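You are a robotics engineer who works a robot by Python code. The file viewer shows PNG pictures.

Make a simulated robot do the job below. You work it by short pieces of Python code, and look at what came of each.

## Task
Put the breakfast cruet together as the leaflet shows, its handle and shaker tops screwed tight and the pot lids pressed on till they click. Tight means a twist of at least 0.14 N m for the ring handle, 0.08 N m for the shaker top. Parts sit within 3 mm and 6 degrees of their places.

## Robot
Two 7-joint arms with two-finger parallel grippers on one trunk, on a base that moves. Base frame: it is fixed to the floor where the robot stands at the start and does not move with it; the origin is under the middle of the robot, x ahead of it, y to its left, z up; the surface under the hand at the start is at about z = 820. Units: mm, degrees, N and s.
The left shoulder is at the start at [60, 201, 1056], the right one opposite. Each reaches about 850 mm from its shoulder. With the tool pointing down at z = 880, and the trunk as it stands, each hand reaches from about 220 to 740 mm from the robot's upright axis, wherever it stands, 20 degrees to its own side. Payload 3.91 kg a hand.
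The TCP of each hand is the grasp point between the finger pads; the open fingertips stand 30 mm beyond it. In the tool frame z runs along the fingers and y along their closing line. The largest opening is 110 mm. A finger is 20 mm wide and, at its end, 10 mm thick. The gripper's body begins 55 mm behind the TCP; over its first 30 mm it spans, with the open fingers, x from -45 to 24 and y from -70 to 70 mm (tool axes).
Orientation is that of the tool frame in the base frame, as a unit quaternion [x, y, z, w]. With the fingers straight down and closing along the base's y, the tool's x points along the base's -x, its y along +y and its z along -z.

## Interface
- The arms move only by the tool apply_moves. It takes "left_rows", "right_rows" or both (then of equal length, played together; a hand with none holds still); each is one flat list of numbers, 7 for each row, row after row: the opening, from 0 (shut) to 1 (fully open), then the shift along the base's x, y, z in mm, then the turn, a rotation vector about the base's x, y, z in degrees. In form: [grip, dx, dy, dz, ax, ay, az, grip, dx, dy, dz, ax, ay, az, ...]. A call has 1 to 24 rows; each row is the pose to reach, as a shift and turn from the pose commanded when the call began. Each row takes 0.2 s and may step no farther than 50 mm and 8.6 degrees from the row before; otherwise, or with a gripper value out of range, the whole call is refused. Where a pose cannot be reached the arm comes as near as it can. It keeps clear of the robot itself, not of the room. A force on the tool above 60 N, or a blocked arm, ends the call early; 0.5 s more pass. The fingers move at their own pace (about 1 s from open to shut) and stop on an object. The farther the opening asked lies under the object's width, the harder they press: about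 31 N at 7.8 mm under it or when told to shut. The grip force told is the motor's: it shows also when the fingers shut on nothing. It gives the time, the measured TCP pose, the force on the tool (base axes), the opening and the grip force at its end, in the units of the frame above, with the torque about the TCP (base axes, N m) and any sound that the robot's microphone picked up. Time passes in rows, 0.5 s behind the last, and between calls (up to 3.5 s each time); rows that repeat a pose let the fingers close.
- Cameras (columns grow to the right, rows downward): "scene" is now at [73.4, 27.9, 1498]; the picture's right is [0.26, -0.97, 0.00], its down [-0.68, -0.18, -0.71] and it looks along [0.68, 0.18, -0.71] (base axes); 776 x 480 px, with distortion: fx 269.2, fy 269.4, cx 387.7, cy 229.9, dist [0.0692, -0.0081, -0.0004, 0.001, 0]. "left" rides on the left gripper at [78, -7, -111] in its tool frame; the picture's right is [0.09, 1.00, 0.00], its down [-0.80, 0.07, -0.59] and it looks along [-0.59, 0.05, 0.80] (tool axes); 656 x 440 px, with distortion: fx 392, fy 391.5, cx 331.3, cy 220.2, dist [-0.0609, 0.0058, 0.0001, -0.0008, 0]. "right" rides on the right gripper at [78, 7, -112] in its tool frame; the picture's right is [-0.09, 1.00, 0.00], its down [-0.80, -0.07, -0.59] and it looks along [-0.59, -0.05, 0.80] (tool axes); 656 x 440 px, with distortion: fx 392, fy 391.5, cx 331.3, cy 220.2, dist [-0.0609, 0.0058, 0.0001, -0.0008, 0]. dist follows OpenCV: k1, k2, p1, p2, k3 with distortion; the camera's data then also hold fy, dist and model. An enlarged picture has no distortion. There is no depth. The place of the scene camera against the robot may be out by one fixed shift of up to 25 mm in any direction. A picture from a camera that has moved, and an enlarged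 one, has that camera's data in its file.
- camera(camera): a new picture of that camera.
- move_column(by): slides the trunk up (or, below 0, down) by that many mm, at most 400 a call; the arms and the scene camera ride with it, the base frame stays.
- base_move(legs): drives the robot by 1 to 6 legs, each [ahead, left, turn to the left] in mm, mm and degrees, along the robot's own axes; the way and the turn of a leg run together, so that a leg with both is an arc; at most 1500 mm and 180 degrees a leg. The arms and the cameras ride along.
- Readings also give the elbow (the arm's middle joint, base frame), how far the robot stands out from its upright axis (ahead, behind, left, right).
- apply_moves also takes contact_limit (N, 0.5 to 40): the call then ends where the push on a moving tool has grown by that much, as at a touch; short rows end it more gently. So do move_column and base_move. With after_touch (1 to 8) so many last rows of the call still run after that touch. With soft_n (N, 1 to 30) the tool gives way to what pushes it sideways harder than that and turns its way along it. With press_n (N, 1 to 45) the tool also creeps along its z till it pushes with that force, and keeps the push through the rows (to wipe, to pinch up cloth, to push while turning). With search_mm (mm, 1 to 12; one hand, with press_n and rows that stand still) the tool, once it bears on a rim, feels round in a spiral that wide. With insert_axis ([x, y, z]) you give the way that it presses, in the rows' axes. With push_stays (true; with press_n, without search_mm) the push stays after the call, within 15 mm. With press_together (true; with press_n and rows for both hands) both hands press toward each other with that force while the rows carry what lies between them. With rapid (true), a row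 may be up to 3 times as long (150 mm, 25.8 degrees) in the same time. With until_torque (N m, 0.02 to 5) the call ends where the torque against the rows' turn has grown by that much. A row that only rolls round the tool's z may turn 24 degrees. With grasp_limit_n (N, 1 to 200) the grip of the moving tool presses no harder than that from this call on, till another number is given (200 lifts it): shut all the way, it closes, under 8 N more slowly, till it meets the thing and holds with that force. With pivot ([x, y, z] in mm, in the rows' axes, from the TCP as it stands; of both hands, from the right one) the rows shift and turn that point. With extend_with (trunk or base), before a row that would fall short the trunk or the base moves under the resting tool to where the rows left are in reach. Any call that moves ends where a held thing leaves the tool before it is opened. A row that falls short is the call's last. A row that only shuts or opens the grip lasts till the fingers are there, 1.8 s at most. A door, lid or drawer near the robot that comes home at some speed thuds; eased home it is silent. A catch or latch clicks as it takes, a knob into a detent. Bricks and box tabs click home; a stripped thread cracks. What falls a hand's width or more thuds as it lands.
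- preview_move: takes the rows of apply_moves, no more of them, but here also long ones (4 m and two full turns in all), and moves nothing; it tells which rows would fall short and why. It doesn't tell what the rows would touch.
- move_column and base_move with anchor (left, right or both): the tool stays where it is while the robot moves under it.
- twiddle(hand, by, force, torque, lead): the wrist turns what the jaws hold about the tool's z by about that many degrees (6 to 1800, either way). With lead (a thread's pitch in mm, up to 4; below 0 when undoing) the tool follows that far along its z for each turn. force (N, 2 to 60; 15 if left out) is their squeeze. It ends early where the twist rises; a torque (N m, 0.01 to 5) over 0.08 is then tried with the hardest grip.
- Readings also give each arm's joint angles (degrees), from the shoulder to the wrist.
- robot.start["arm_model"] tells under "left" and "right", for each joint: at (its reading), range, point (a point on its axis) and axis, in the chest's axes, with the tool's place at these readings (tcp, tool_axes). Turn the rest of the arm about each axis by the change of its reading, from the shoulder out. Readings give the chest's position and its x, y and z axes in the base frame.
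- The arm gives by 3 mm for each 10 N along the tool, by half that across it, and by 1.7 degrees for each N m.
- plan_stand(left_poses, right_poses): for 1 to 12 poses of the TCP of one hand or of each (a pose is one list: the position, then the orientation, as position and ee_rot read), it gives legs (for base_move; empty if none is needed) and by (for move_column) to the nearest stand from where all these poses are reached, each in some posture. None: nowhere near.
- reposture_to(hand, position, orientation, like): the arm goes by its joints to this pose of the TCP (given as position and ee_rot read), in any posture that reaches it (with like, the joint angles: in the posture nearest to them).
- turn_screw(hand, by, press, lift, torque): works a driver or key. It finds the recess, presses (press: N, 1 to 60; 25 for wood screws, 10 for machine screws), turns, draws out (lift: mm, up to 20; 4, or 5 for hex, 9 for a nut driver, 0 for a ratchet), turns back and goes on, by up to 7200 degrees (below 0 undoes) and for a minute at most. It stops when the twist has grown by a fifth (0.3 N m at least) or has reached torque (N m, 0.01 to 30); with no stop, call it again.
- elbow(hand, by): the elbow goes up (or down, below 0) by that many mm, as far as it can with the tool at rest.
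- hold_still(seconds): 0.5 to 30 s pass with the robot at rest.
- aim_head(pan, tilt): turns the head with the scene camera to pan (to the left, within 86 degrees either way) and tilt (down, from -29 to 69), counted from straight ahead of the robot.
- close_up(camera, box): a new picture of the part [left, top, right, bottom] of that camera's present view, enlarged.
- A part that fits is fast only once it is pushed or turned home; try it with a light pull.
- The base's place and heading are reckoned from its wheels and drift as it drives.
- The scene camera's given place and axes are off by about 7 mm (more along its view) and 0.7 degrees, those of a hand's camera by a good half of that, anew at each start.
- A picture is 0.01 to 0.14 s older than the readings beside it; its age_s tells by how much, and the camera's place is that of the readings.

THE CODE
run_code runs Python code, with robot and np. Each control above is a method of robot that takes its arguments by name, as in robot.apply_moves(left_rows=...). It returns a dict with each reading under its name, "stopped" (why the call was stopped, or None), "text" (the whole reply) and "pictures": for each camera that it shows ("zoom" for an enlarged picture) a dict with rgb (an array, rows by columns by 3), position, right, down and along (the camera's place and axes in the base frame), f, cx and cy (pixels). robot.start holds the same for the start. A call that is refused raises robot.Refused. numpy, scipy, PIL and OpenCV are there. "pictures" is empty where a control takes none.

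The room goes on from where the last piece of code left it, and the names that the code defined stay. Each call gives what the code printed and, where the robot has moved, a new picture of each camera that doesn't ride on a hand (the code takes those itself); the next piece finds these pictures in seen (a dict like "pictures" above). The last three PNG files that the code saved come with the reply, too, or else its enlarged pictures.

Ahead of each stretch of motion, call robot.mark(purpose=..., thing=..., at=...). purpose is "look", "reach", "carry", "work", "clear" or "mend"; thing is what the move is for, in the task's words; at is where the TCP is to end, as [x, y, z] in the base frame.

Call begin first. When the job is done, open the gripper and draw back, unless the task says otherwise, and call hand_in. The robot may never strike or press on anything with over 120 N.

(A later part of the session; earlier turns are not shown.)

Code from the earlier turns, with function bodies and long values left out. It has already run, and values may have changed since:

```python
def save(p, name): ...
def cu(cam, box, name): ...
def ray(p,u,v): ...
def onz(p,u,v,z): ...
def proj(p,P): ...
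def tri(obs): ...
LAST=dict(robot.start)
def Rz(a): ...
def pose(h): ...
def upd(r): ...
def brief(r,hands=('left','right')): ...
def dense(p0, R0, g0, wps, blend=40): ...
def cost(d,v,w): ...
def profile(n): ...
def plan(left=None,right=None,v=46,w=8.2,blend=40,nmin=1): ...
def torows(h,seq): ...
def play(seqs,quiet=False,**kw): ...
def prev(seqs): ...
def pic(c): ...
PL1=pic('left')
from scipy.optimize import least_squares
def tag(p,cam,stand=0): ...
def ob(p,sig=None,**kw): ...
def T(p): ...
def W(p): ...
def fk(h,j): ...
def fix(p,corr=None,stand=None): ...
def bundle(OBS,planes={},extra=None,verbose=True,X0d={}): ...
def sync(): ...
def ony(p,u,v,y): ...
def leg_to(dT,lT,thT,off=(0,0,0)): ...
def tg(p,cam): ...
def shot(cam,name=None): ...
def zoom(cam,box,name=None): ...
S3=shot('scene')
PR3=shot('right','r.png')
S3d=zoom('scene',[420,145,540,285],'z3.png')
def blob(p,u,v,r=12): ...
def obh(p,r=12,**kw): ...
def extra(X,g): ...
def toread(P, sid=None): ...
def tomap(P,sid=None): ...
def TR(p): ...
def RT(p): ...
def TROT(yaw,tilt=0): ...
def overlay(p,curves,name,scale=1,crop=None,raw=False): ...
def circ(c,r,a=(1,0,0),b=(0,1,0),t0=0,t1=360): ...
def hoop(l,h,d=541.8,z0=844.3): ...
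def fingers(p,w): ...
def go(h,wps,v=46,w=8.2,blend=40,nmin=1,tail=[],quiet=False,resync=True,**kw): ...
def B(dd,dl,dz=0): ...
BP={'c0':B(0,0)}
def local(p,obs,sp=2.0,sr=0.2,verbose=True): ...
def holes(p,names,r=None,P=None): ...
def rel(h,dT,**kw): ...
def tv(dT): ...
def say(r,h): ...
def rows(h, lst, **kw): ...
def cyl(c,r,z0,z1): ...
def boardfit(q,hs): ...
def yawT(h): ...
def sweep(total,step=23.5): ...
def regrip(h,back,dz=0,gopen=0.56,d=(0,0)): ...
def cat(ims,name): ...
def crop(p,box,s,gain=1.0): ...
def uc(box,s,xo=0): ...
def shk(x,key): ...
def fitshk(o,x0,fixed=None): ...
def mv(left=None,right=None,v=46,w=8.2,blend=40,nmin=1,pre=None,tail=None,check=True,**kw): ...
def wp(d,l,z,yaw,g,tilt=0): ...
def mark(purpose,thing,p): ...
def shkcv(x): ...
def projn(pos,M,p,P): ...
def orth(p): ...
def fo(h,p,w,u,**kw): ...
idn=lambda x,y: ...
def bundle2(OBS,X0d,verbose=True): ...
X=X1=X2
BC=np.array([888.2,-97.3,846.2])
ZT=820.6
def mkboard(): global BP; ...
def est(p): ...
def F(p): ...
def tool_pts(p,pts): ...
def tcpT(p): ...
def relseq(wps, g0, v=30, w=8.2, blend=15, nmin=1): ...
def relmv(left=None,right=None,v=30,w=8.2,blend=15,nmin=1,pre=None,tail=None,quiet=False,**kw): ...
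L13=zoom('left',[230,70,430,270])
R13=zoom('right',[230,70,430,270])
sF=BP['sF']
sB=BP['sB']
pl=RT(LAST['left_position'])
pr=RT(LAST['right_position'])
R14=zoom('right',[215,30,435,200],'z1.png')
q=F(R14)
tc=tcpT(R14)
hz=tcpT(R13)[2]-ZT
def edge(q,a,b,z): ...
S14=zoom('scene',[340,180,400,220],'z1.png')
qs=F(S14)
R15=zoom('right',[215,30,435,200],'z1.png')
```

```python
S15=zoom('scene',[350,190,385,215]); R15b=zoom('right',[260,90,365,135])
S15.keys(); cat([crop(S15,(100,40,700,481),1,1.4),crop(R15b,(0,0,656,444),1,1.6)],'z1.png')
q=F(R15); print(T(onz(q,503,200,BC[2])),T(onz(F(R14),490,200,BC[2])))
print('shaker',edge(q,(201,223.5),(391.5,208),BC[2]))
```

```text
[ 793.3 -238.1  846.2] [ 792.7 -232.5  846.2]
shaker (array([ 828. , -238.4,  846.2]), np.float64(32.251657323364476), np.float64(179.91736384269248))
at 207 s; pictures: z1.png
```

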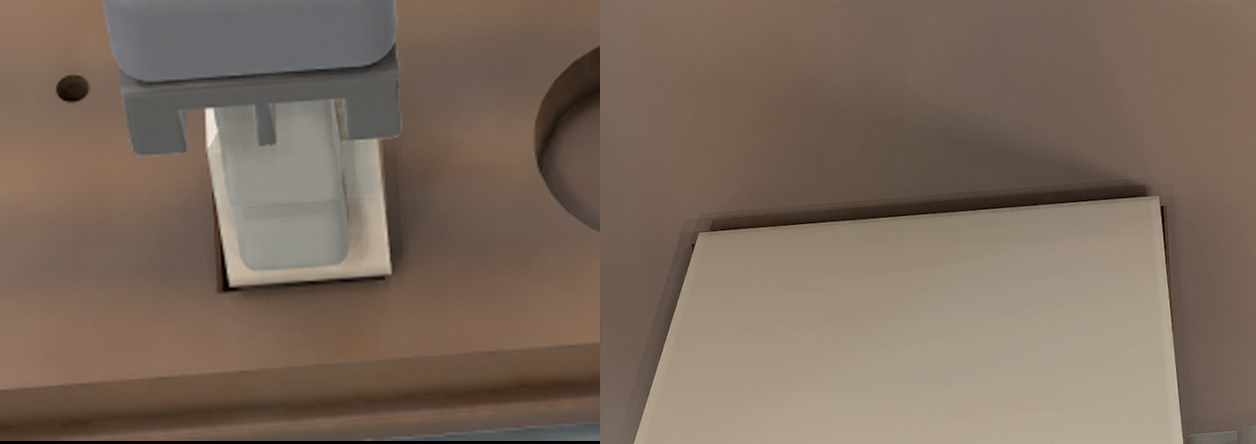

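```python
r=rows('right',[(0,[0,1.4,0.5]),(0,[0,1.4,0])]+[(0,[0,1.4,-z]) for z in (2,5,8,11,13,15,17,19)],contact_limit=5)
R15=zoom('right',[215,30,435,200],'z1.png'); print(tcpT(R15))
```

```text
t=209.2 stopped=stopped in row 10 (right hand): the force on the tool changed by as much as was asked; the commanded pose now lies on the row's line, as far along as the tool got
 right p=[862.9   3.7 883.6] ypr=[105.1  -0.2   0.1] F=[-0.3  0.6  0.2] T=[-0.02, 0.01, -0.01] w=31.7 ff=30.7 j=[-14.4  78.   25.7  64.4 -52.2  60.9 -37.3] el=[ 755.3 -252.  1238.6]
  T: [ 827.6 -221.7  883.6]
  | right joints allow a turn about the tool's z of: [260.0, -140.0]
  | stopped in row 10 (right hand): the force on the tool changed by as much as was asked; the commanded pose now lies on the row's line, as far along as the tool got
[ 827.3 -221.4  883.8]
at 209 s; pictures: scene, z1.png
```

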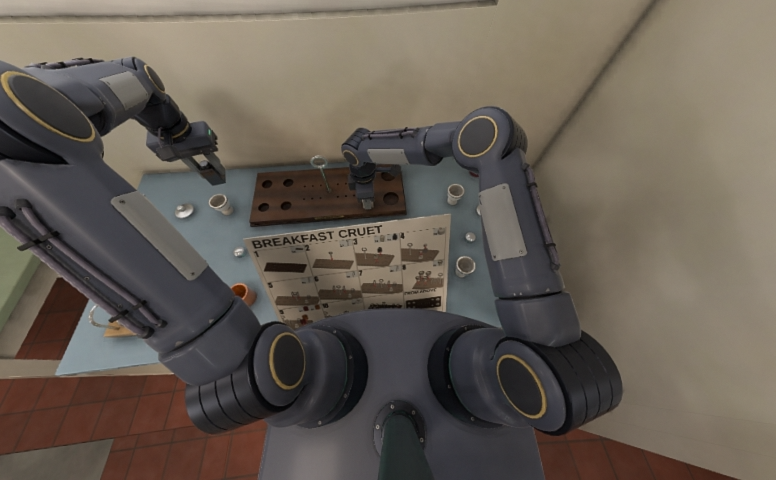

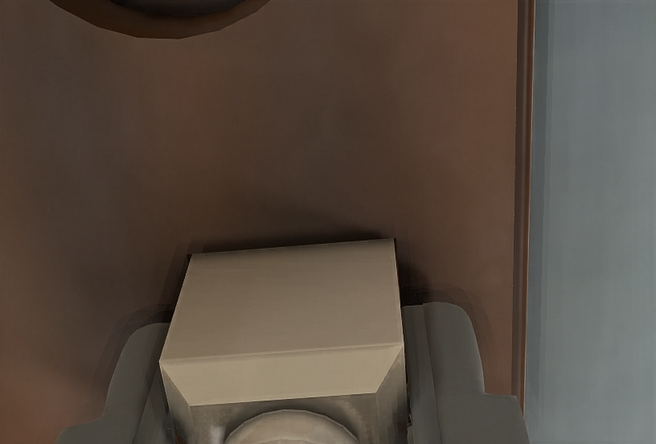

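```python
print('wall at floor',[T(onz(F(PL1),*uv,0)) for uv in [(480,151),(550,159)]],[T(onz(F(S3),*uv,0)) for uv in [(20,318)]], T(onz(F(PR3),250,60,0)))
pr=RT(LAST['right_position']); tR=T(X['topR'])
mark('clear','white shaker',[pr[0],pr[1],950])
r=rows('right',[(0.42,[0,0,0]),(0.42,[0,0,15]),(0.42,[0,0,48])])
mark('carry','black shaker',[sB[0],sB[1],884])
r=mv(left=[wp(890,-50,1095,3,0),wp(945,-215,1075,0,0),wp(sB[0],sB[1],905,0,0)],
     right=[wp(822,-245,985,90,0.42),wp(700,-510,985,100,0.42),wp(tR[0],tR[1],900,100,0.42)],blend=50)
L16=zoom('left',[225,30,445,200],'z1.png'); R16=zoom('right',[215,30,435,200],'z2.png'); S16=zoom('scene',[340,155,400,215],'z3.png')
```

```text
wall at floor [array([1038.1,  968.9,   -0. ]), array([1039.7, 1253.9,    0. ])] [array([ 822.5, 1673.9,    0. ])] [1049.1 -891.8    0. ]
t=211.1 stopped=None
 right p=[864.1   4.7 930.4] ypr=[105.1  -0.1   0.2] F=[-1.  -0.7  0.1] T=[-0.01, -0.01, 0.0] w=46.2 ff=0.0 j=[-15.4  73.4  27.1  64.7 -49.8  65.2 -38.3] el=[ 749.  -259.5 1266. ]
  T: [ 829.  -221.   930.4]
  | right joints allow a turn about the tool's z of: [260.0, -140.0]
t=215.1 stopped=None
 left p=[979.7  36.  907. ] ypr=[15.4 -0.1  0.4] F=[ 0.3  0.2 -0.9] T=[0.01, -0.01, -0.04] w=31.7 ff=31.7 j=[-12.4  75.2  -9.5  45.1 -12.1  63.7  20.2] el=[ 697.6   56.3 1253.2]
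  T: [ 948.8 -221.1  907. ]
  | left joints allow a turn about the tool's z of: [200.0, -170.0]
  | right joints allow a turn about the tool's z of: [340.0, -120.0]
  elbowT [ 681.9 -127.5 1253.2] yawT 0.2
t=215.1 stopped=None
 right p=[ 808.5 -323.2  902.9] ypr=[115.2   0.    0.2] F=[ 0.6 -0.7 -0.3] T=[-0.02, 0.01, -0.01] w=46.2 ff=0.1 j=[ 24.3  43.5  22.8 113.2 -61.7  40.9 -58.9] el=[ 693.2 -492.4 1345. ]
  T: [ 689.4 -522.8  902.9]
  | left joints allow a turn about the tool's z of: [200.0, -170.0]
  | right joints allow a turn about the tool's z of: [340.0, -120.0]
  elbowT [ 533.7 -655.9 1345. ] yawT 100.0
at 215 s; pictures: scene, z1.png, z2.png, z3.png
```

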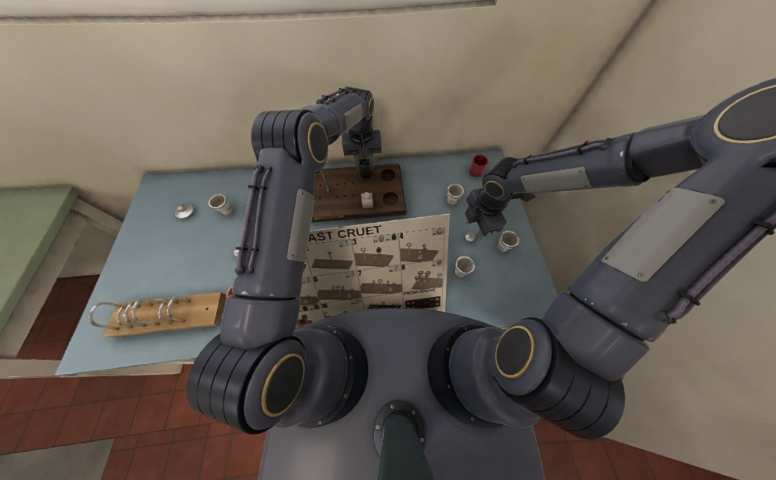

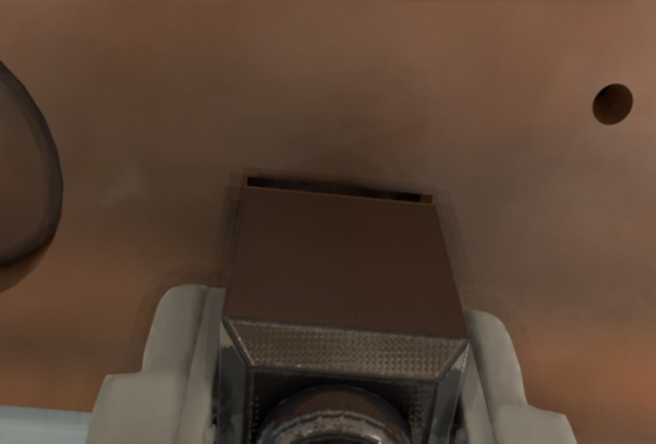

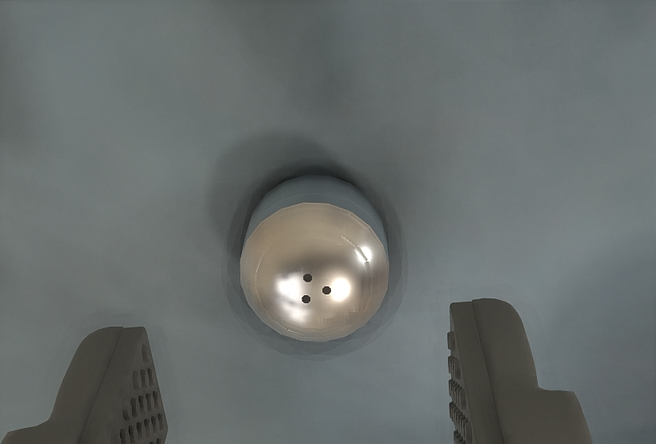

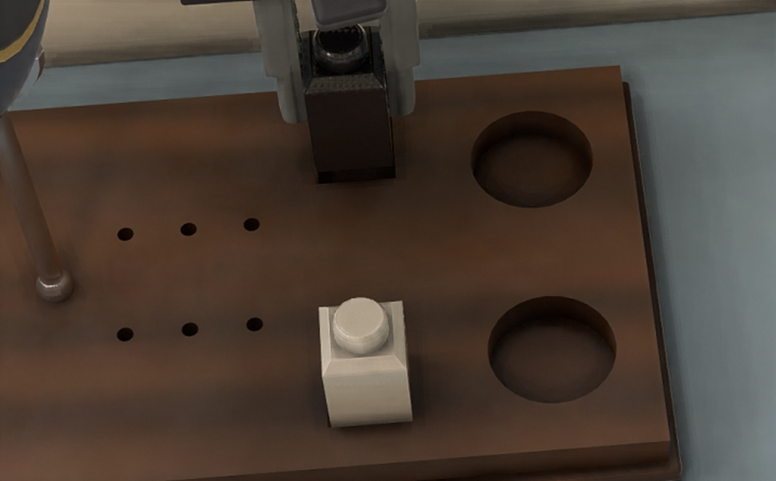

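```python
q=F(L16); tc=tcpT(L16); hz=tcpT(L13)[2]-ZT; print('tcp',tc,hz)
pk=edge(q,(247.5,176.5),(433,195),BC[2]); print('pocket',pk,sB)
for z in (tc[2]-hz-1,tc[2]-hz,tc[2]-hz+1): print('shaker',edge(q,(246,185.5),(433,204.5),z),edge(q,(222,318),(469,339),z+47.5))
sh=edge(q,(246,185.5),(433,204.5),tc[2]-hz)
d=np.array([pk[0][0]+0.6-sh[0][0],pk[0][1]-sh[0][1]]); print(d)
r=rows('left',[(0,[d[0],d[1],-z],0) for z in (2.5,5,8,11,14,17,20,23,25,27,29)],contact_limit=5)
L17=zoom('left',[260,80,400,150]); print(tcpT(L17)); crop(L17,(0,0,656,444),1,1.6).save('z1.png')
```

```text
tcp [ 948.7 -221.9  907.6] 51.04850921564548
pocket (array([ 932.5, -221.1,  846.2]), np.float64(32.635878074520825), np.float64(89.9838099305373)) [ 948.1 -221.3  846.2]
shaker (array([ 930.8, -221.6,  855.5]), np.float64(31.298215798475002), np.float64(89.84282834883479)) (array([ 930.9, -221.7,  903. ]), np.float64(31.862145894862746), np.float64(90.36002176883324))
shaker (array([ 930.4, -221.7,  856.5]), np.float64(31.10598092383281), np.float64(89.84282834883508)) (array([ 930.4, -221.8,  904. ]), np.float64(31.585834294301097), np.float64(90.36002176883312))
shaker (array([ 930.1, -221.8,  857.5]), np.float64(30.913746049190507), np.float64(89.84282834883497)) (array([ 929.9, -221.9,  905. ]), np.float64(31.309522693739506), np.float64(90.36002176883324))
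[2.7 0.6]
t=217.8 stopped=stopped in row 11 (left hand): the force on the tool changed by as much as was asked; the commanded pose now lies on the row's line, as far along as the tool got
 left p=[982.4  35.7 883.6] ypr=[15.3  0.   0.2] F=[-0.1 -1.2 -0.2] T=[-0.06, 0.03, 0.02] w=31.7 ff=31.2 j=[-11.3  78.4  -9.5  42.7 -12.   62.8  19.7] el=[ 699.6   53.3 1234. ]
  T: [ 951.3 -222.1  883.6]
  | left joints allow a turn about the tool's z of: [200.0, -170.0]
  | stopped in row 11 (left hand): the force on the tool changed by as much as was asked; the commanded pose now lies on the row's line, as far along as the tool got
[ 952.3 -222.4  883.6]
at 218 s; pictures: scene, z1.png
```

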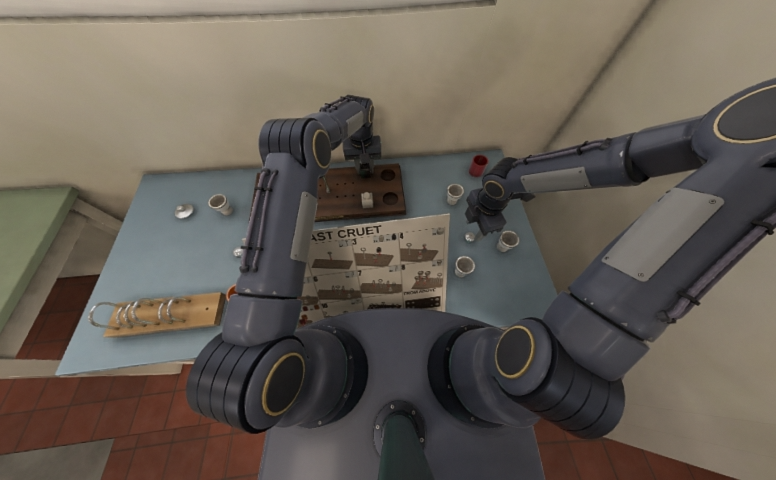

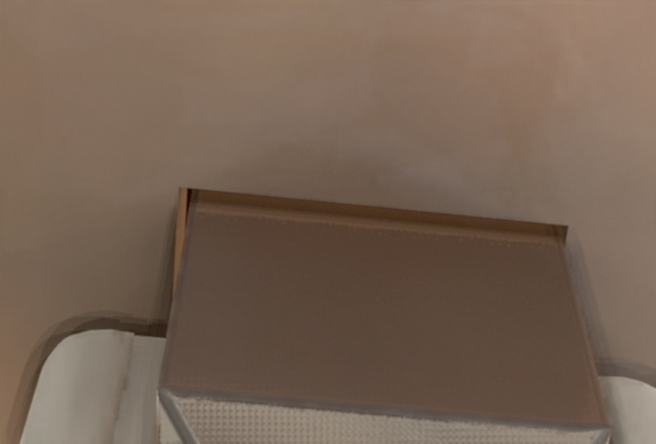

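```python
def fitcirc(q,pts,z,r=None):
    P=np.array([T(onz(q,u,v,z))[:2] for u,v in pts]); c=P.mean(0)
    if r is None:
        s=least_squares(lambda x:np.linalg.norm(P-x[:2],axis=1)-x[2],[c[0],c[1],15]); return s.x,np.abs(s.fun).max().round(2)
    s=least_squares(lambda x:np.linalg.norm(P-x[:2],axis=1)-r,c); return np.r_[s.x,r],np.abs(s.fun).max().round(2)
q=F(R16); print(tcpT(R16))
top=[(240,268),(389,266),(314,202),(315,342),(262,221),(366,221),(263,323),(367,322)]
bot=[(313,175),(280,184),(347,182),(260,204),(370,200)]
for h in (10,12,14,16): print(h,fitcirc(q,top,ZT+h))
print(fitcirc(q,bot,ZT),fitcirc(q,bot,ZT,14))
for h in (16,18,20,22): print(h,T(onz(q,313,289,ZT+h)))
def capcv(c,z0,r=14,h=13,H=19): return [W(circ([c[0],c[1],z0],r)),W(circ([c[0],c[1],z0+h],r)),W(circ([c[0],c[1],z0+H],3))]
c=fitcirc(q,top,ZT+13)[0]
cat([overlay(R16,capcv(c,ZT),None,2,(200,140,430,380)),overlay(S3d,capcv(c,ZT),None,6,(325,280,395,350))],'z1.png')
```

```text
[ 689.1 -523.   903.1]
10 (array([ 688.2, -520. ,   14.7]), np.float64(0.16))
12 (array([ 688.2, -520.9,   14.6]), np.float64(0.16))
14 (array([ 688.2, -521.8,   14.4]), np.float64(0.16))
16 (array([ 688.2, -522.7,   14.3]), np.float64(0.16))
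(array([ 688.2, -522.8,   13.7]), np.float64(0.09)) (array([ 688.1, -522.4,   14. ]), np.float64(0.13))
16 [ 688.3 -519.8  836.6]
18 [ 688.3 -520.8  838.6]
20 [ 688.3 -521.7  840.6]
22 [ 688.3 -522.7  842.6]
at 218 s; pictures: z1.png
```

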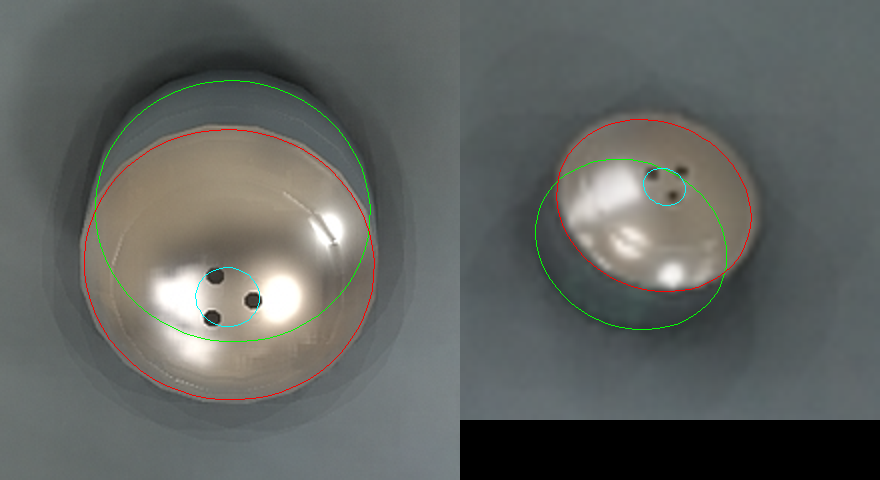

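```python
tL=T(X['topL']); dr=np.array([688.2,-522.3,854])-tcpT(R16)
mark('reach','shaker top',[688.2,-522.3,854])
r=relmv(left=[([0,0,55],0,0.42)],right=[(dr,0,0.38)],v=22,pre=dict(left=0.42,right=0.42),tail=dict(right=0.0))
R17=zoom('right',[215,70,435,240]); print(tcpT(R17)); hzR=tcpT(R17)[2]-ZT
pl=RT(LAST['left_position']); pr=RT(LAST['right_position'])
mark('carry','shaker top',[sF[0],sF[1],922])
r=mv(left=[wp(pl[0]-8,pl[1],1075,0,0.42),wp(860,-20,1075,20,0.42),wp(720,150,1000,55,0.42),wp(tL[0],tL[1],900,60,0.42)],
     right=[wp(pr[0],pr[1],960,100,0),wp(770,-350,975,130,0),wp(sF[0]-2,sF[1]-4,965,148,0),wp(sF[0],sF[1],893.4+7+hzR,150,0)],blend=50)
L18=zoom('left',[225,30,445,200],'z1.png'); R18=zoom('right',[215,30,435,200],'z2.png'); S18=zoom('scene',[340,170,400,220],'z3.png')
```

```text
t=220.8 stopped=None
 left p=[981.8  36.1 939.9] ypr=[15.4  0.1 -0.1] F=[0.6 0.6 0.2] T=[0.01, -0.01, -0.04] w=46.3 ff=0.0 j=[-13.   72.6  -9.2  44.1 -11.7  67.5  19.6] el=[ 691.9   57.7 1265.9]
  T: [ 950.9 -221.6  939.9]
  | left joints allow a turn about the tool's z of: [200.0, -170.0]
  | right joints allow a turn about the tool's z of: [340.0, -120.0]
t=220.8 stopped=None
 right p=[ 807.5 -322.7  854.1] ypr=[115.3  -0.    0.3] F=[ 0.5 -0.4 -0.2] T=[0.02, 0.01, 0.0] w=27.3 ff=31.5 j=[ 22.6  50.5  17.3 111.6 -68.8  35.2 -53.5] el=[ 719.6 -483.3 1315. ]
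  T: [ 688.5 -522.1  854.1]
  | left joints allow a turn about the tool's z of: [200.0, -170.0]
  | right joints allow a turn about the tool's z of: [340.0, -120.0]
[ 689.2 -521.6  854.2]
t=225.2 stopped=None
 left p=[643.  343.7 898.7] ypr=[75.   0.2  0.1] F=[-0.2  0.4  1.2] T=[0.03, 0.02, -0.01] w=46.3 ff=0.1 j=[ 19.8  37.4 -25.5 102.3  -1.1  30.1  26.5] el=[ 539.6  221.3 1372.9]
  T: [704.6 164.1 898.7]
  | left joints allow a turn about the tool's z of: [240.0, -190.0]
  | right joints allow a turn about the tool's z of: [320.0, -80.0]
  elbowT [ 572.7   73.1 1372.9] yawT 59.8
t=225.2 stopped=None
 right p=[862.7   2.3 933.8] ypr=[164.9   0.   -0.1] F=[ 0.8 -0.5 -0.3] T=[-0.01, 0.03, 0.0] w=27.3 ff=30.5 j=[-11.5  75.2  35.3  65.4 -57.8  69.1 -94.9] el=[ 759.8 -269.  1249.8]
  T: [ 827.1 -223.   933.8]
  | left joints allow a turn about the tool's z of: [240.0, -190.0]
  | right joints allow a turn about the tool's z of: [320.0, -80.0]
  elbowT [ 656.6 -457.8 1249.8] yawT 149.7
at 225 s; pictures: scene, z1.png, z2.png, z3.png
```

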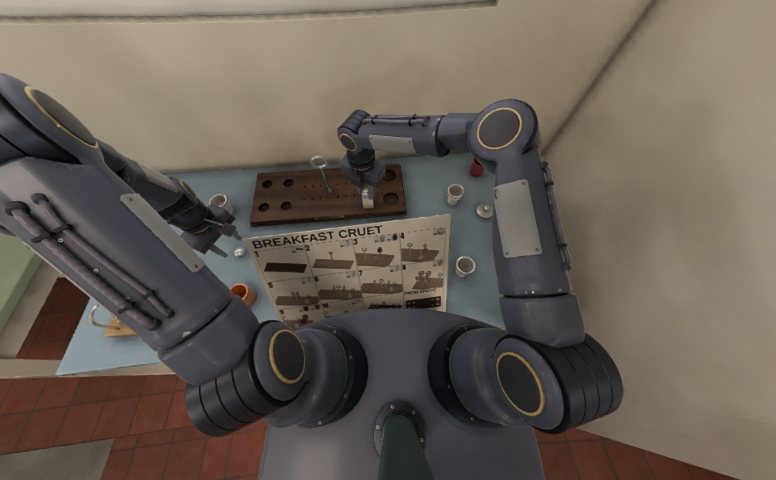

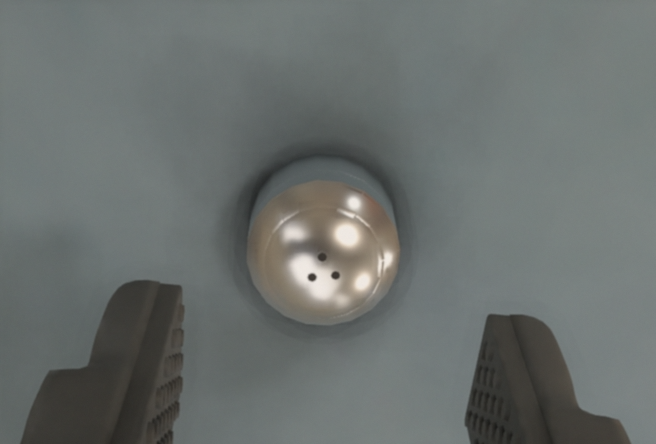

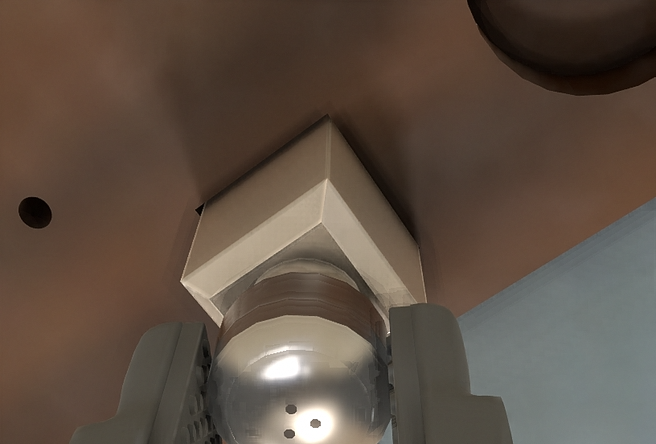

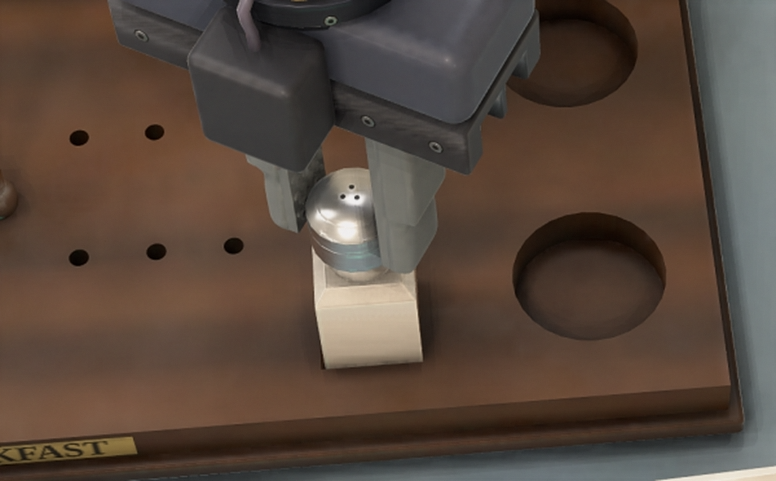

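```python
q=F(R18); tc=tcpT(R18); print('tcp',tc)
ZS=BC[2]-14.2
cs=[T(onz(q,*uv,ZS+47.5)) for uv in [(327,178),(180,281),(420,249)]]; print(cs,np.linalg.norm(cs[0]-cs[1]),np.linalg.norm(cs[0]-cs[2]),'centre',(cs[1]+cs[2])/2)
zb=tc[2]-hzR
print('cap holes',T(onz(q,298.7,422,zb+21)),'rim',fitcirc(q,[(300,316),(255,326),(345,327),(225,353),(375,355)],zb+15,14.2),fitcirc(q,[(305,273),(260,283),(350,285)],zb,14.2))
ctr=(cs[1]+cs[2])/2
overlay(R18,capcv(tc,zb,14.2,15,21)+[W(circ([ctr[0],ctr[1],ZS+z],10.5)) for z in (52,60)],'z1.png',1.5,(150,150,480,444))
qL=F(L18); print(tcpT(L18)); cL=fitcirc(qL,[(247,250),(400,254),(324,180),(323,325),(270,201),(378,203),(269,303),(377,304)],ZT+15); print(cL,T(onz(qL,323.3,269.7,ZT+21)),fitcirc(qL,[(326,155),(290,164),(362,166),(265,187),(385,189)],ZT,14))
```

```text
tcp [ 827.2 -223.4  933.3]
[array([ 843.7, -239.7,  879.5]), array([ 843.8, -207.7,  879.5]), array([ 824.3, -245.7,  879.5])] 32.03451713777269 20.277337418067805 centre [ 834.  -226.7  879.5]
cap holes [ 828.  -224.1  920.7] rim (array([ 827.7, -223.9,   14.2]), np.float64(0.43)) (array([ 827.7, -224.1,   14.2]), np.float64(0.01))
[705.1 164.5 900. ]
(array([705. , 162.5,  14.2]), np.float64(0.13)) [705.1 162.5 841.6] (array([704.9, 162.8,  14. ]), np.float64(0.08))
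at 225 s; pictures: z1.png
```

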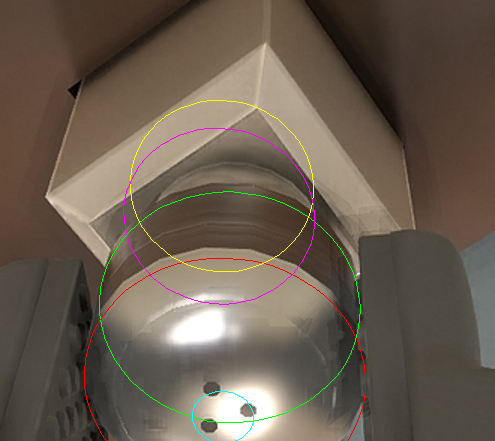

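```python
r=rows('right',[(0,[0,0.3,-z],0) for z in (3,6,9,11,13,15,17,19)],contact_limit=4)
S19=zoom('scene',[350,180,385,215],'z1.png')
```

```text
t=226.6 stopped=stopped in row 4 (right hand): the force on the tool changed by as much as was asked; the commanded pose now lies on the row's line, as far along as the tool got
 right p=[862.3   4.2 924.9] ypr=[164.9   0.1  -0.1] F=[-0.1  0.1 -1.2] T=[-0.01, -0.02, 0.0] w=27.3 ff=31.4 j=[-11.5  76.   34.9  65.  -58.   68.5 -95. ] el=[ 761.2 -268.7 1244.4]
  T: [ 827.2 -221.   924.9]
  | right joints allow a turn about the tool's z of: [320.0, -80.0]
  | stopped in row 4 (right hand): the force on the tool changed by as much as was asked; the commanded pose now lies on the row's line, as far along as the tool got
at 227 s; pictures: scene, z1.png
```

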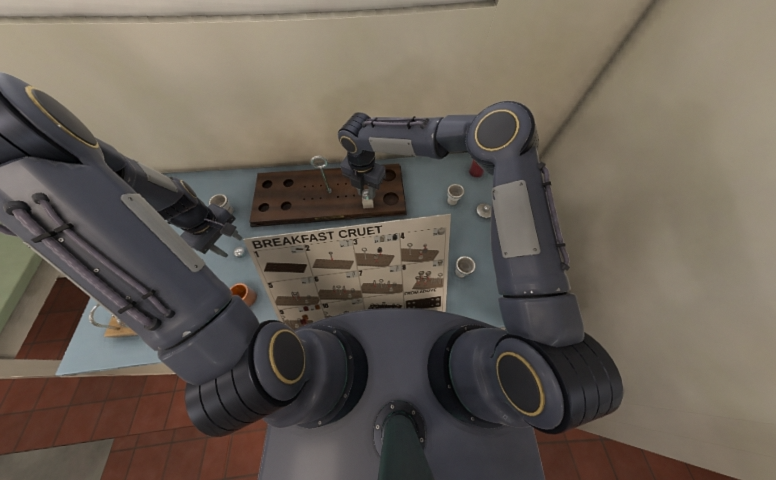

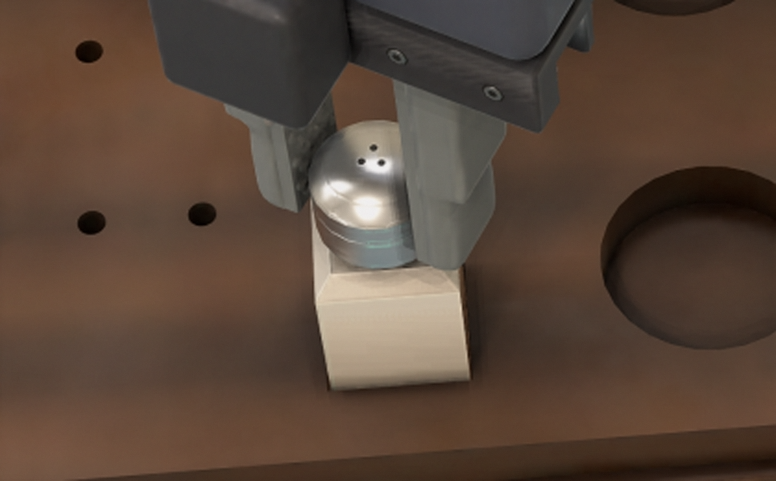

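```python
mark('work','shaker top',[sF[0],sF[1],918])
r=rows('right',[(0,[0,-0.5,0],-a) for a in sweep(180,13)],press_n=5,until_torque=0.06)
S19=zoom('scene',[350,180,385,215],'z1.png')
```

```text
t=230.0 stopped=None
 right p=[864.2   3.2 924.3] ypr=[-14.8  -0.2  -0.1] F=[ 0.6 -0.3  5.4] T=[-0.02, 0.0, 0.03] w=27.3 ff=31.0 j=[-28.2  70.8   1.3  65.  -23.   56.1  69.1] el=[ 707.8 -207.1 1305.5]
  T: [ 828.7 -222.5  924.3]
  | right joints allow a turn about the tool's z of: [140.0, -260.0]
at 230 s; pictures: scene, z1.png
```

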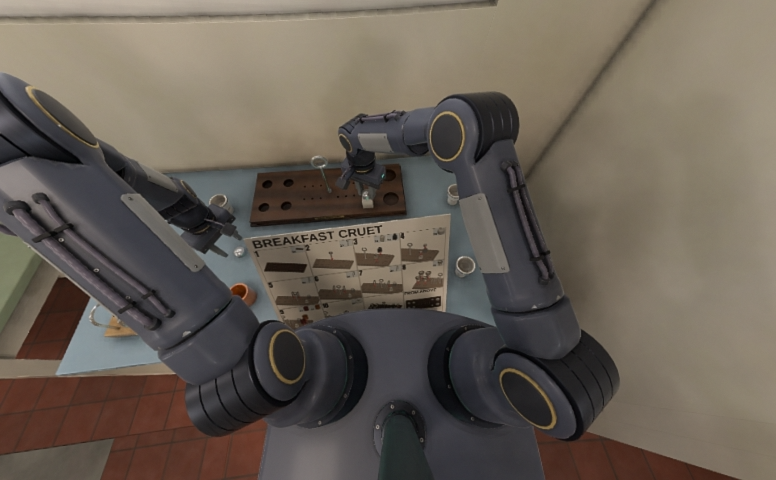

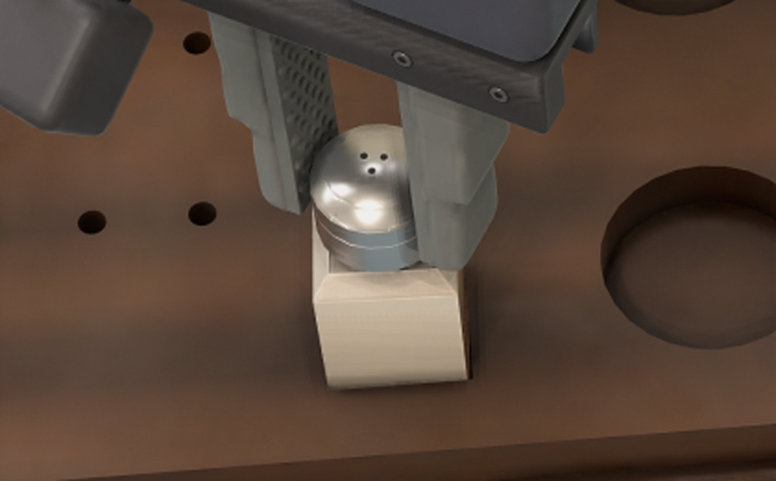

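```python
r=rows('right',[(0,[0,-0.4,0],-a) for a in sweep(130,11)],press_n=4,until_torque=0.06)
S19=zoom('scene',[350,180,385,215],'z1.png')
```

```text
t=233.1 stopped=None
 right p=[863.8   3.3 922.9] ypr=[-145.    -0.1    0.1] F=[ 0.  -0.4  2.3] T=[0.0, 0.05, 0.02] w=27.3 ff=31.1 j=[-47.1  76.6 -36.5  65.2  23.   56.  173.8] el=[ 634.6 -123.1 1301.9]
  T: [ 828.4 -222.3  922.9]
  | right joints allow a turn about the tool's z of: [10.0, -360.0]
at 233 s; pictures: scene, z1.png
```

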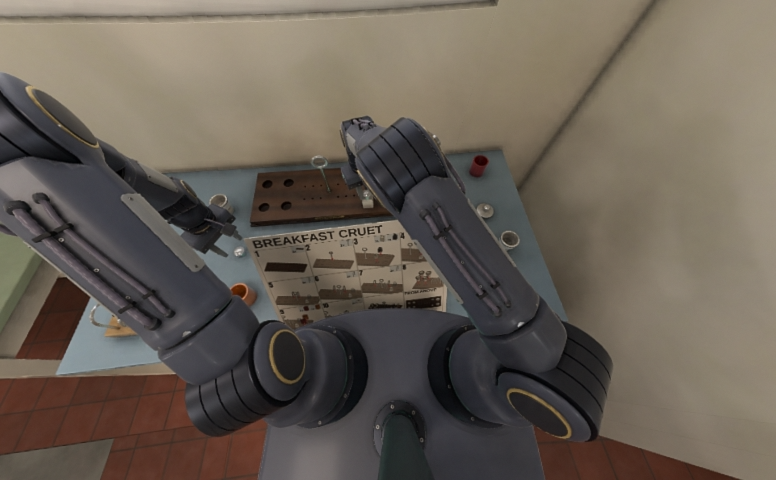

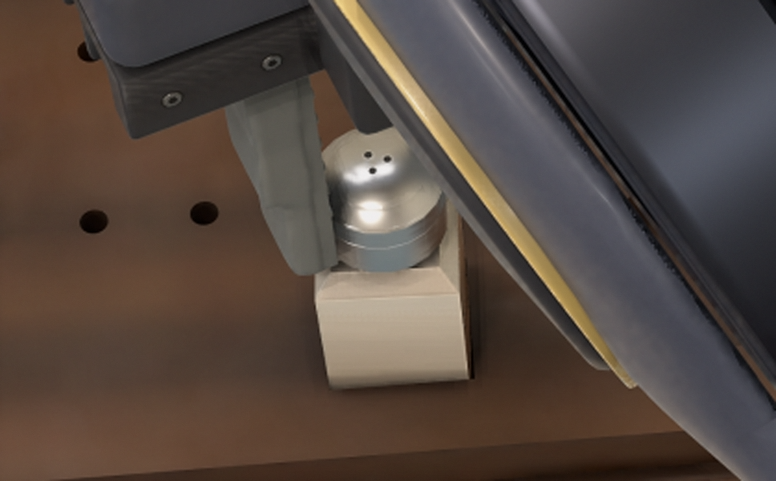

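```python
r=regrip('right',330,dz=0.6,gopen=0.35)
r=rows('right',[(0,[0,0,0],-a) for a in sweep(200,10)],press_n=4,until_torque=0.06)
S19=zoom('scene',[350,180,385,215],'z1.png')
```

```text
t=237.9 stopped=None
 right p=[862.7   3.1 921.2] ypr=[-174.6    0.1   -0.3] F=[ 0.1 -0.1 -0.4] T=[0.0, 0.0, 0.02] w=28.2 ff=30.9 j=[ -17.2   73.5   22.7   64.8  -46.    62.9 -120. ] el=[ 745.9 -247.5 1270.4]
  T: [ 827.3 -222.2  921.2]
  | right joints allow a turn about the tool's z of: [340.0, -60.0]
t=242.5 stopped=None
 right p=[864.6   4.3 921.7] ypr=[-14.6  -0.2   0.3] F=[0.  0.3 4.4] T=[0.03, -0.01, 0.02] w=27.7 ff=31.5 j=[-37.2  72.3 -16.3  65.1  -1.7  53.4  57. ] el=[ 676.2 -168.1 1312.5]
  T: [ 829.4 -221.5  921.7]
  | right joints allow a turn about the tool's z of: [140.0, -260.0]
at 243 s; pictures: scene, z1.png
```

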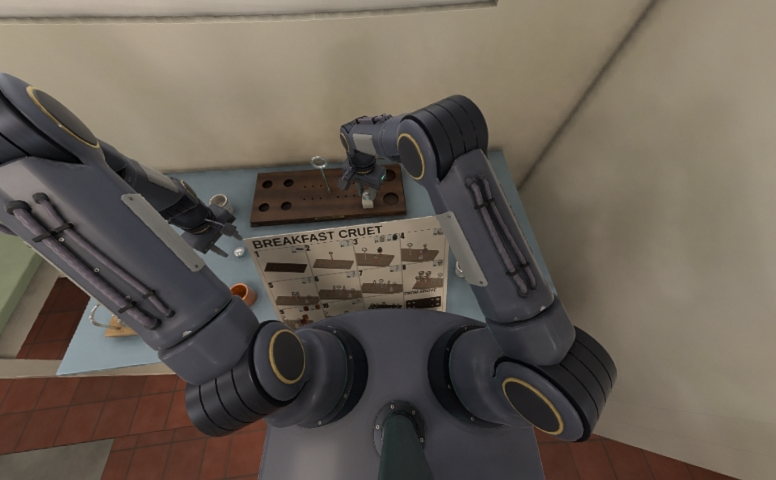

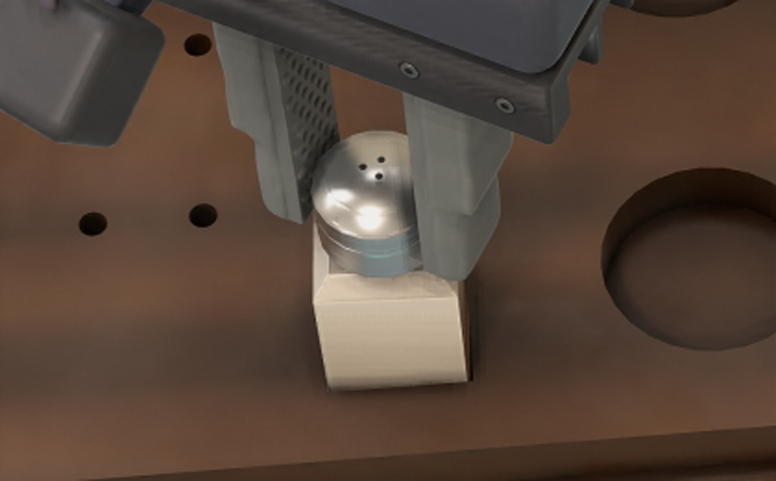

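```python
r=rows('right',[(0,[0,-0.3,0],-a) for a in sweep(130,8)],press_n=4,until_torque=0.06)
S19=zoom('scene',[350,180,385,215],'z1.png'); print(yawT('right'))
```

```text
t=246.5 stopped=None
 right p=[863.8   3.6 920.7] ypr=[-144.7   -0.1   -0.1] F=[-2.1 -0.7  2.8] T=[-0.03, -0.01, 0.03] w=27.7 ff=31.0 j=[-49.7  79.4 -42.7  64.9  30.5  57.4 169.8] el=[ 618.9 -111.3 1293.7]
  T: [ 828.5 -222.   920.7]
  | right joints allow a turn about the tool's z of: [10.0, -360.0]
-159.93441926143757
at 246 s; pictures: scene, z1.png
```

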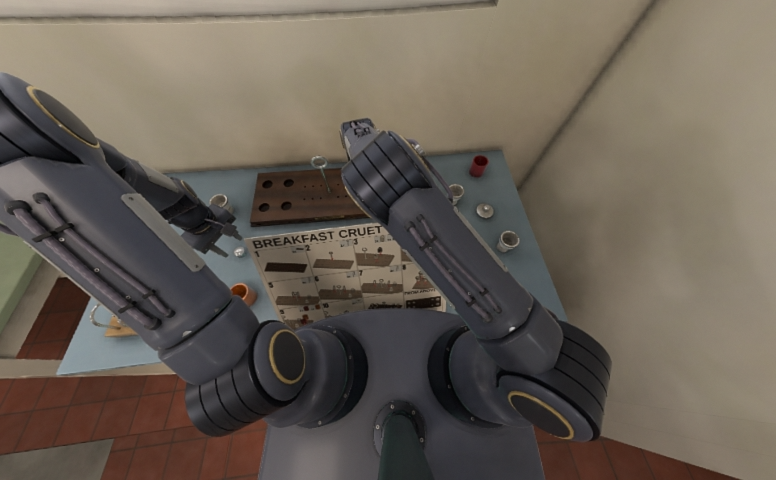

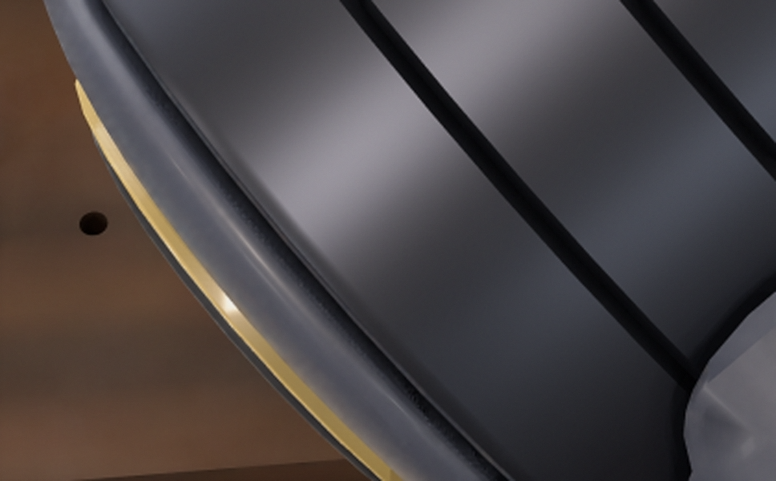

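```python
r=regrip('right',280,dz=1.2,gopen=0.35)
r=rows('right',[(0,[0,0,0],-a) for a in sweep(150,6.6)],press_n=4,until_torque=0.06)
S19=zoom('scene',[350,180,385,215],'z1.png'); print(yawT('right'))
```

```text
t=251.5 stopped=None
 right p=[864.5   2.6 920.8] ypr=[135.3  -0.   -0.3] F=[1.4 0.7 4.6] T=[-0.06, -0.03, 0.02] w=27.7 ff=31.3 j=[-21.5  72.2  13.7  64.9 -36.7  59.4 -74.2] el=[ 730.5 -231.5 1286.3]
  T: [ 828.9 -223.1  920.8]
  | right joints allow a turn about the tool's z of: [290.0, -110.0]
t=254.4 stopped=stopped in row 12 (right hand): the torque grew by the amount asked; the commanded pose is now the measured one
 right p=[864.    2.7 920.3] ypr=[69.1  0.5 -0.1] F=[ 0.5 -0.3 -0.6] T=[-0.02, -0.03, 0.03] w=27.7 ff=30.5 j=[-28.1  71.4   1.   64.8 -22.2  56.1 -15.5] el=[ 711.4 -205.5 1299.2]
  T: [ 828.4 -222.9  920.3]
  | right joints allow a turn about the tool's z of: [220.0, -170.0]
  | stopped in row 12 (right hand): the torque grew by the amount asked; the commanded pose is now the measured one
53.8548067601551
at 254 s; pictures: scene, z1.png
```

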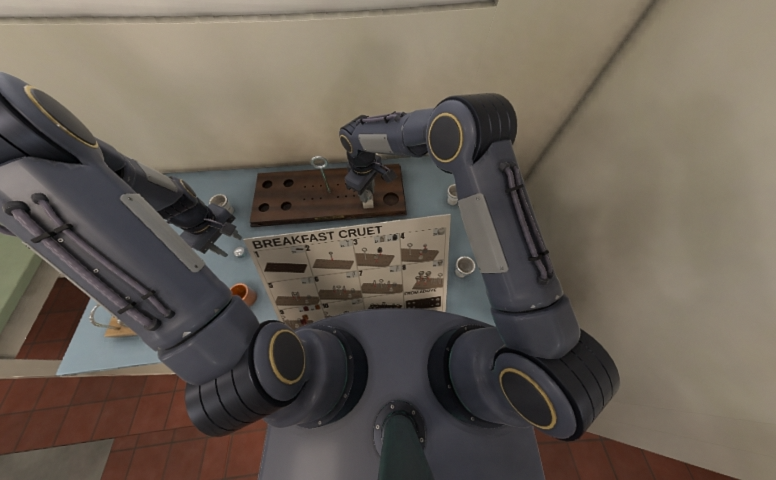

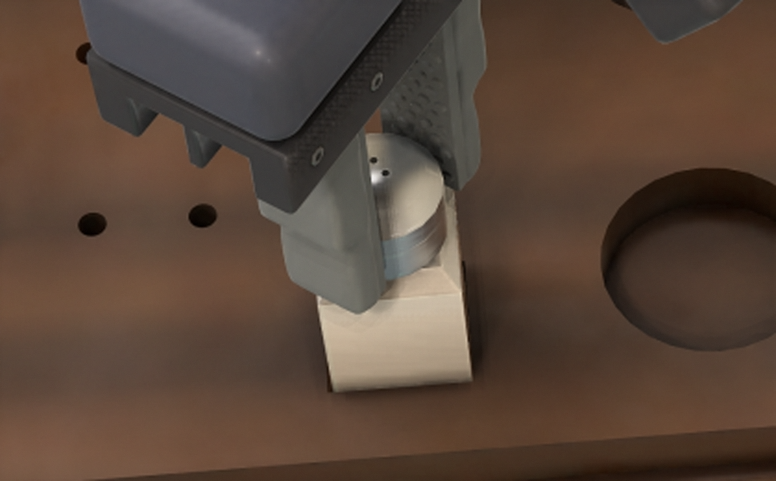

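```python
r=rows('right',[(0,[0,0,0],-a) for a in [3,6,9,12,15,17,19,21,22,22]],until_torque=0.17)
print(yawT('right'))
R20=zoom('right',[215,70,435,240],'z1.png')
```

```text
t=257.2 stopped=stopped in row 8 (right hand): the torque grew by the amount asked; the commanded pose is now the measured one
 right p=[863.3   3.2 922.6] ypr=[52.6  0.4 -0.5] F=[-0.1 -0.4 -0.6] T=[0.02, -0.01, 0.0] w=27.9 ff=30.5 j=[-30.1  71.4  -2.5  64.4 -18.3  56.   -0.9] el=[ 704.2 -200.1 1303.5]
  T: [ 827.9 -222.2  922.6]
  | right joints allow a turn about the tool's z of: [200.0, -190.0]
  | stopped in row 8 (right hand): the torque grew by the amount asked; the commanded pose is now the measured one
37.35851954260346
at 257 s; pictures: scene, z1.png
```

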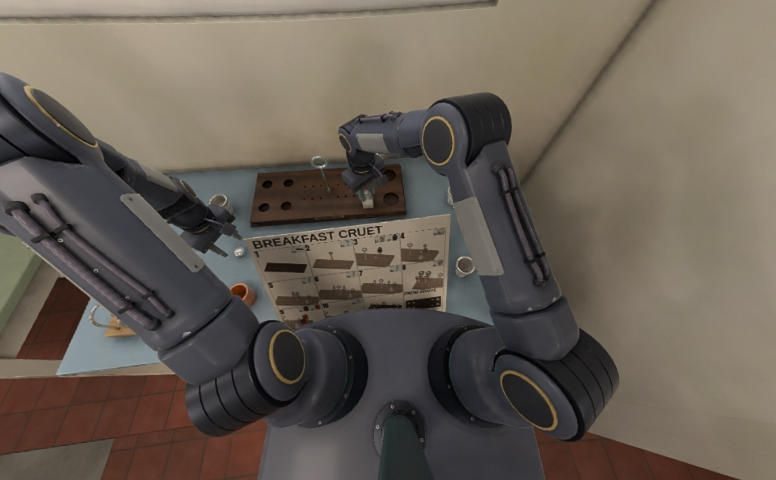

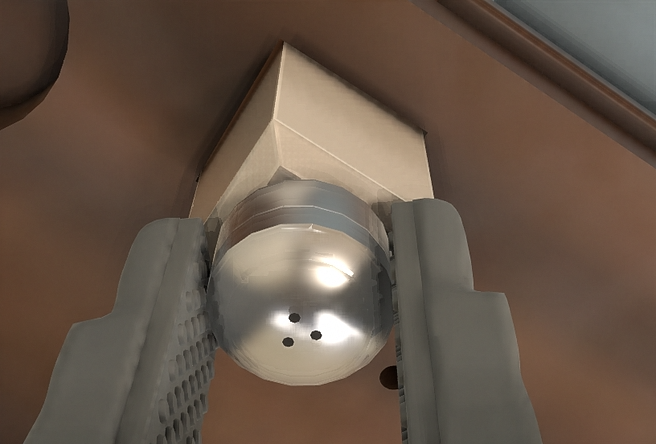

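```python
r=rows('right',[(0,[0,0,0],-a) for a in [1.5,3,4.5,4.5]])
print(yawT('right'))
```

```text
t=258.0 stopped=None
 right p=[863.2   3.9 923.1] ypr=[48.5  0.3 -0.5] F=[ 0.6  0.5 -5.7] T=[0.02, 0.03, 0.22] w=27.9 ff=30.9 j=[-30.7  71.1  -3.4  64.8 -17.4  55.7   2.7] el=[ 700.7 -198.7 1308.7]
  T: [ 828.  -221.5  923.1]
  | right joints allow a turn about the tool's z of: [200.0, -190.0]
33.309622576474965
at 258 s; pictures: scene
```

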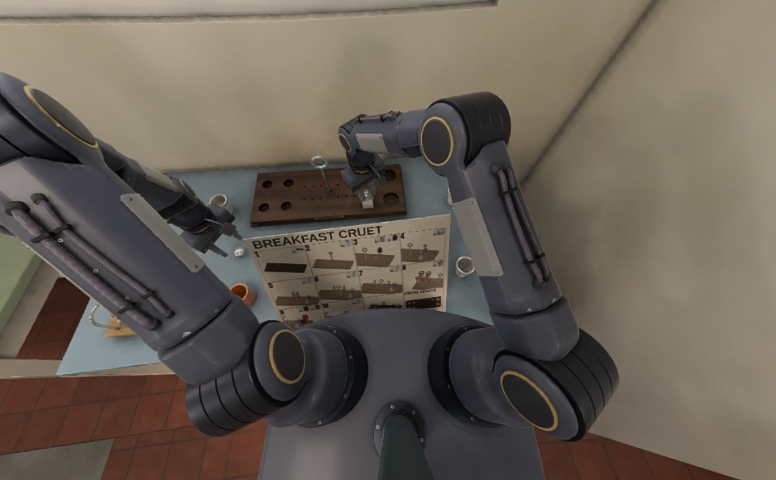

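```python
dl=np.array([705.0,162.6,854])-tcpT(L18)
mark('reach','shaker top',[705,162.6,854])
r=relmv(right=[([0,0,40],0,0.42)],left=[(dl,0,0.38)],v=22,pre=dict(left=0.42,right=0.42),tail=dict(left=0.0))
L21=zoom('left',[225,70,445,240]); print(tcpT(L21)); hzL=tcpT(L21)[2]-ZT
pl=RT(LAST['left_position']); pr=RT(LAST['right_position'])
mark('carry','shaker top',[sB[0],sB[1],922])
r=mv(left=[wp(pl[0],pl[1],960,60,0),wp(830,60,1070,80,0),wp(935,-200,1075,112,0),wp(sB[0],sB[1],1000,120,0),wp(sB[0],sB[1],893.4+6+hzL,121,0)],
     right=[wp(pr[0]+5,pr[1]-50,1000,45,0.6),wp(860,-400,1020,80,0.9,20),wp(888,-415,1010,90,1.0,35)],blend=50)
L22=zoom('left',[225,30,445,200],'z1.png'); PR22=shot('right','r.png'); S22=zoom('scene',[340,155,400,215],'z3.png')
```

```text
t=261.3 stopped=None
 left p=[644.4 342.6 857.9] ypr=[75.1  0.1 -0.1] F=[0.1 0.8 3. ] T=[0.0, 0.0, 0.03] w=27.5 ff=31.1 j=[ 23.1  43.7 -23.2 100.8   0.6  25.1  25.5] el=[ 559.8  239.4 1346.9]
  T: [705.7 162.7 857.9]
  | left joints allow a turn about the tool's z of: [250.0, -200.0]
  | right joints allow a turn about the tool's z of: [200.0, -190.0]
t=261.3 stopped=None
 right p=[862.7   2.9 963.7] ypr=[47.9  0.5 -0.2] F=[-0.4 -0.1  0.1] T=[-0.01, 0.03, 0.0] w=46.2 ff=0.1 j=[-31.6  67.   -2.9  64.8 -16.7  60.    2.9] el=[ 693.1 -206.  1329.1]
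  T: [ 827.2 -222.4  963.7]
  | left joints allow a turn about the tool's z of: [250.0, -200.0]
  | right joints allow a turn about the tool's z of: [200.0, -190.0]
[705.8 162.  858. ]
t=265.8 stopped=None
 left p=[978.8  35.9 933.8] ypr=[136.    0.2  -0.3] F=[ 0.   0.  -0.2] T=[-0.01, 0.01, -0.01] w=27.5 ff=31.0 j=[-21.6  75.7 -33.8  45.9  14.3  66.2 130. ] el=[ 694.3    7.3 1266.9]
  T: [ 947.9 -221.   933.8]
  | left joints allow a turn about the tool's z of: [320.0, -50.0]
  | right joints allow a turn about the tool's z of: [290.0, -100.0]
  elbowT [ 665.9 -173.9 1266.9] yawT 120.7
t=265.8 stopped=None
 right p=[ 972.5 -166.4 1010.7] ypr=[102.7   8.7  34. ] F=[-1.2  0.2 -0.7] T=[0.0, -0.02, 0.01] w=107.5 ff=0.1 j=[ 14.4  59.2  28.2  62.5 -10.   64.3 -88.3] el=[ 748.4 -437.5 1286.7]
  T: [ 888.8 -414.5 1010.7]
  | left joints allow a turn about the tool's z of: [320.0, -50.0]
  | right joints allow a turn about the tool's z of: [290.0, -100.0]
  elbowT [ 601.4 -617.4 1286.7] yawT 87.5
at 266 s; pictures: scene, z1.png, r.png, z3.png
```

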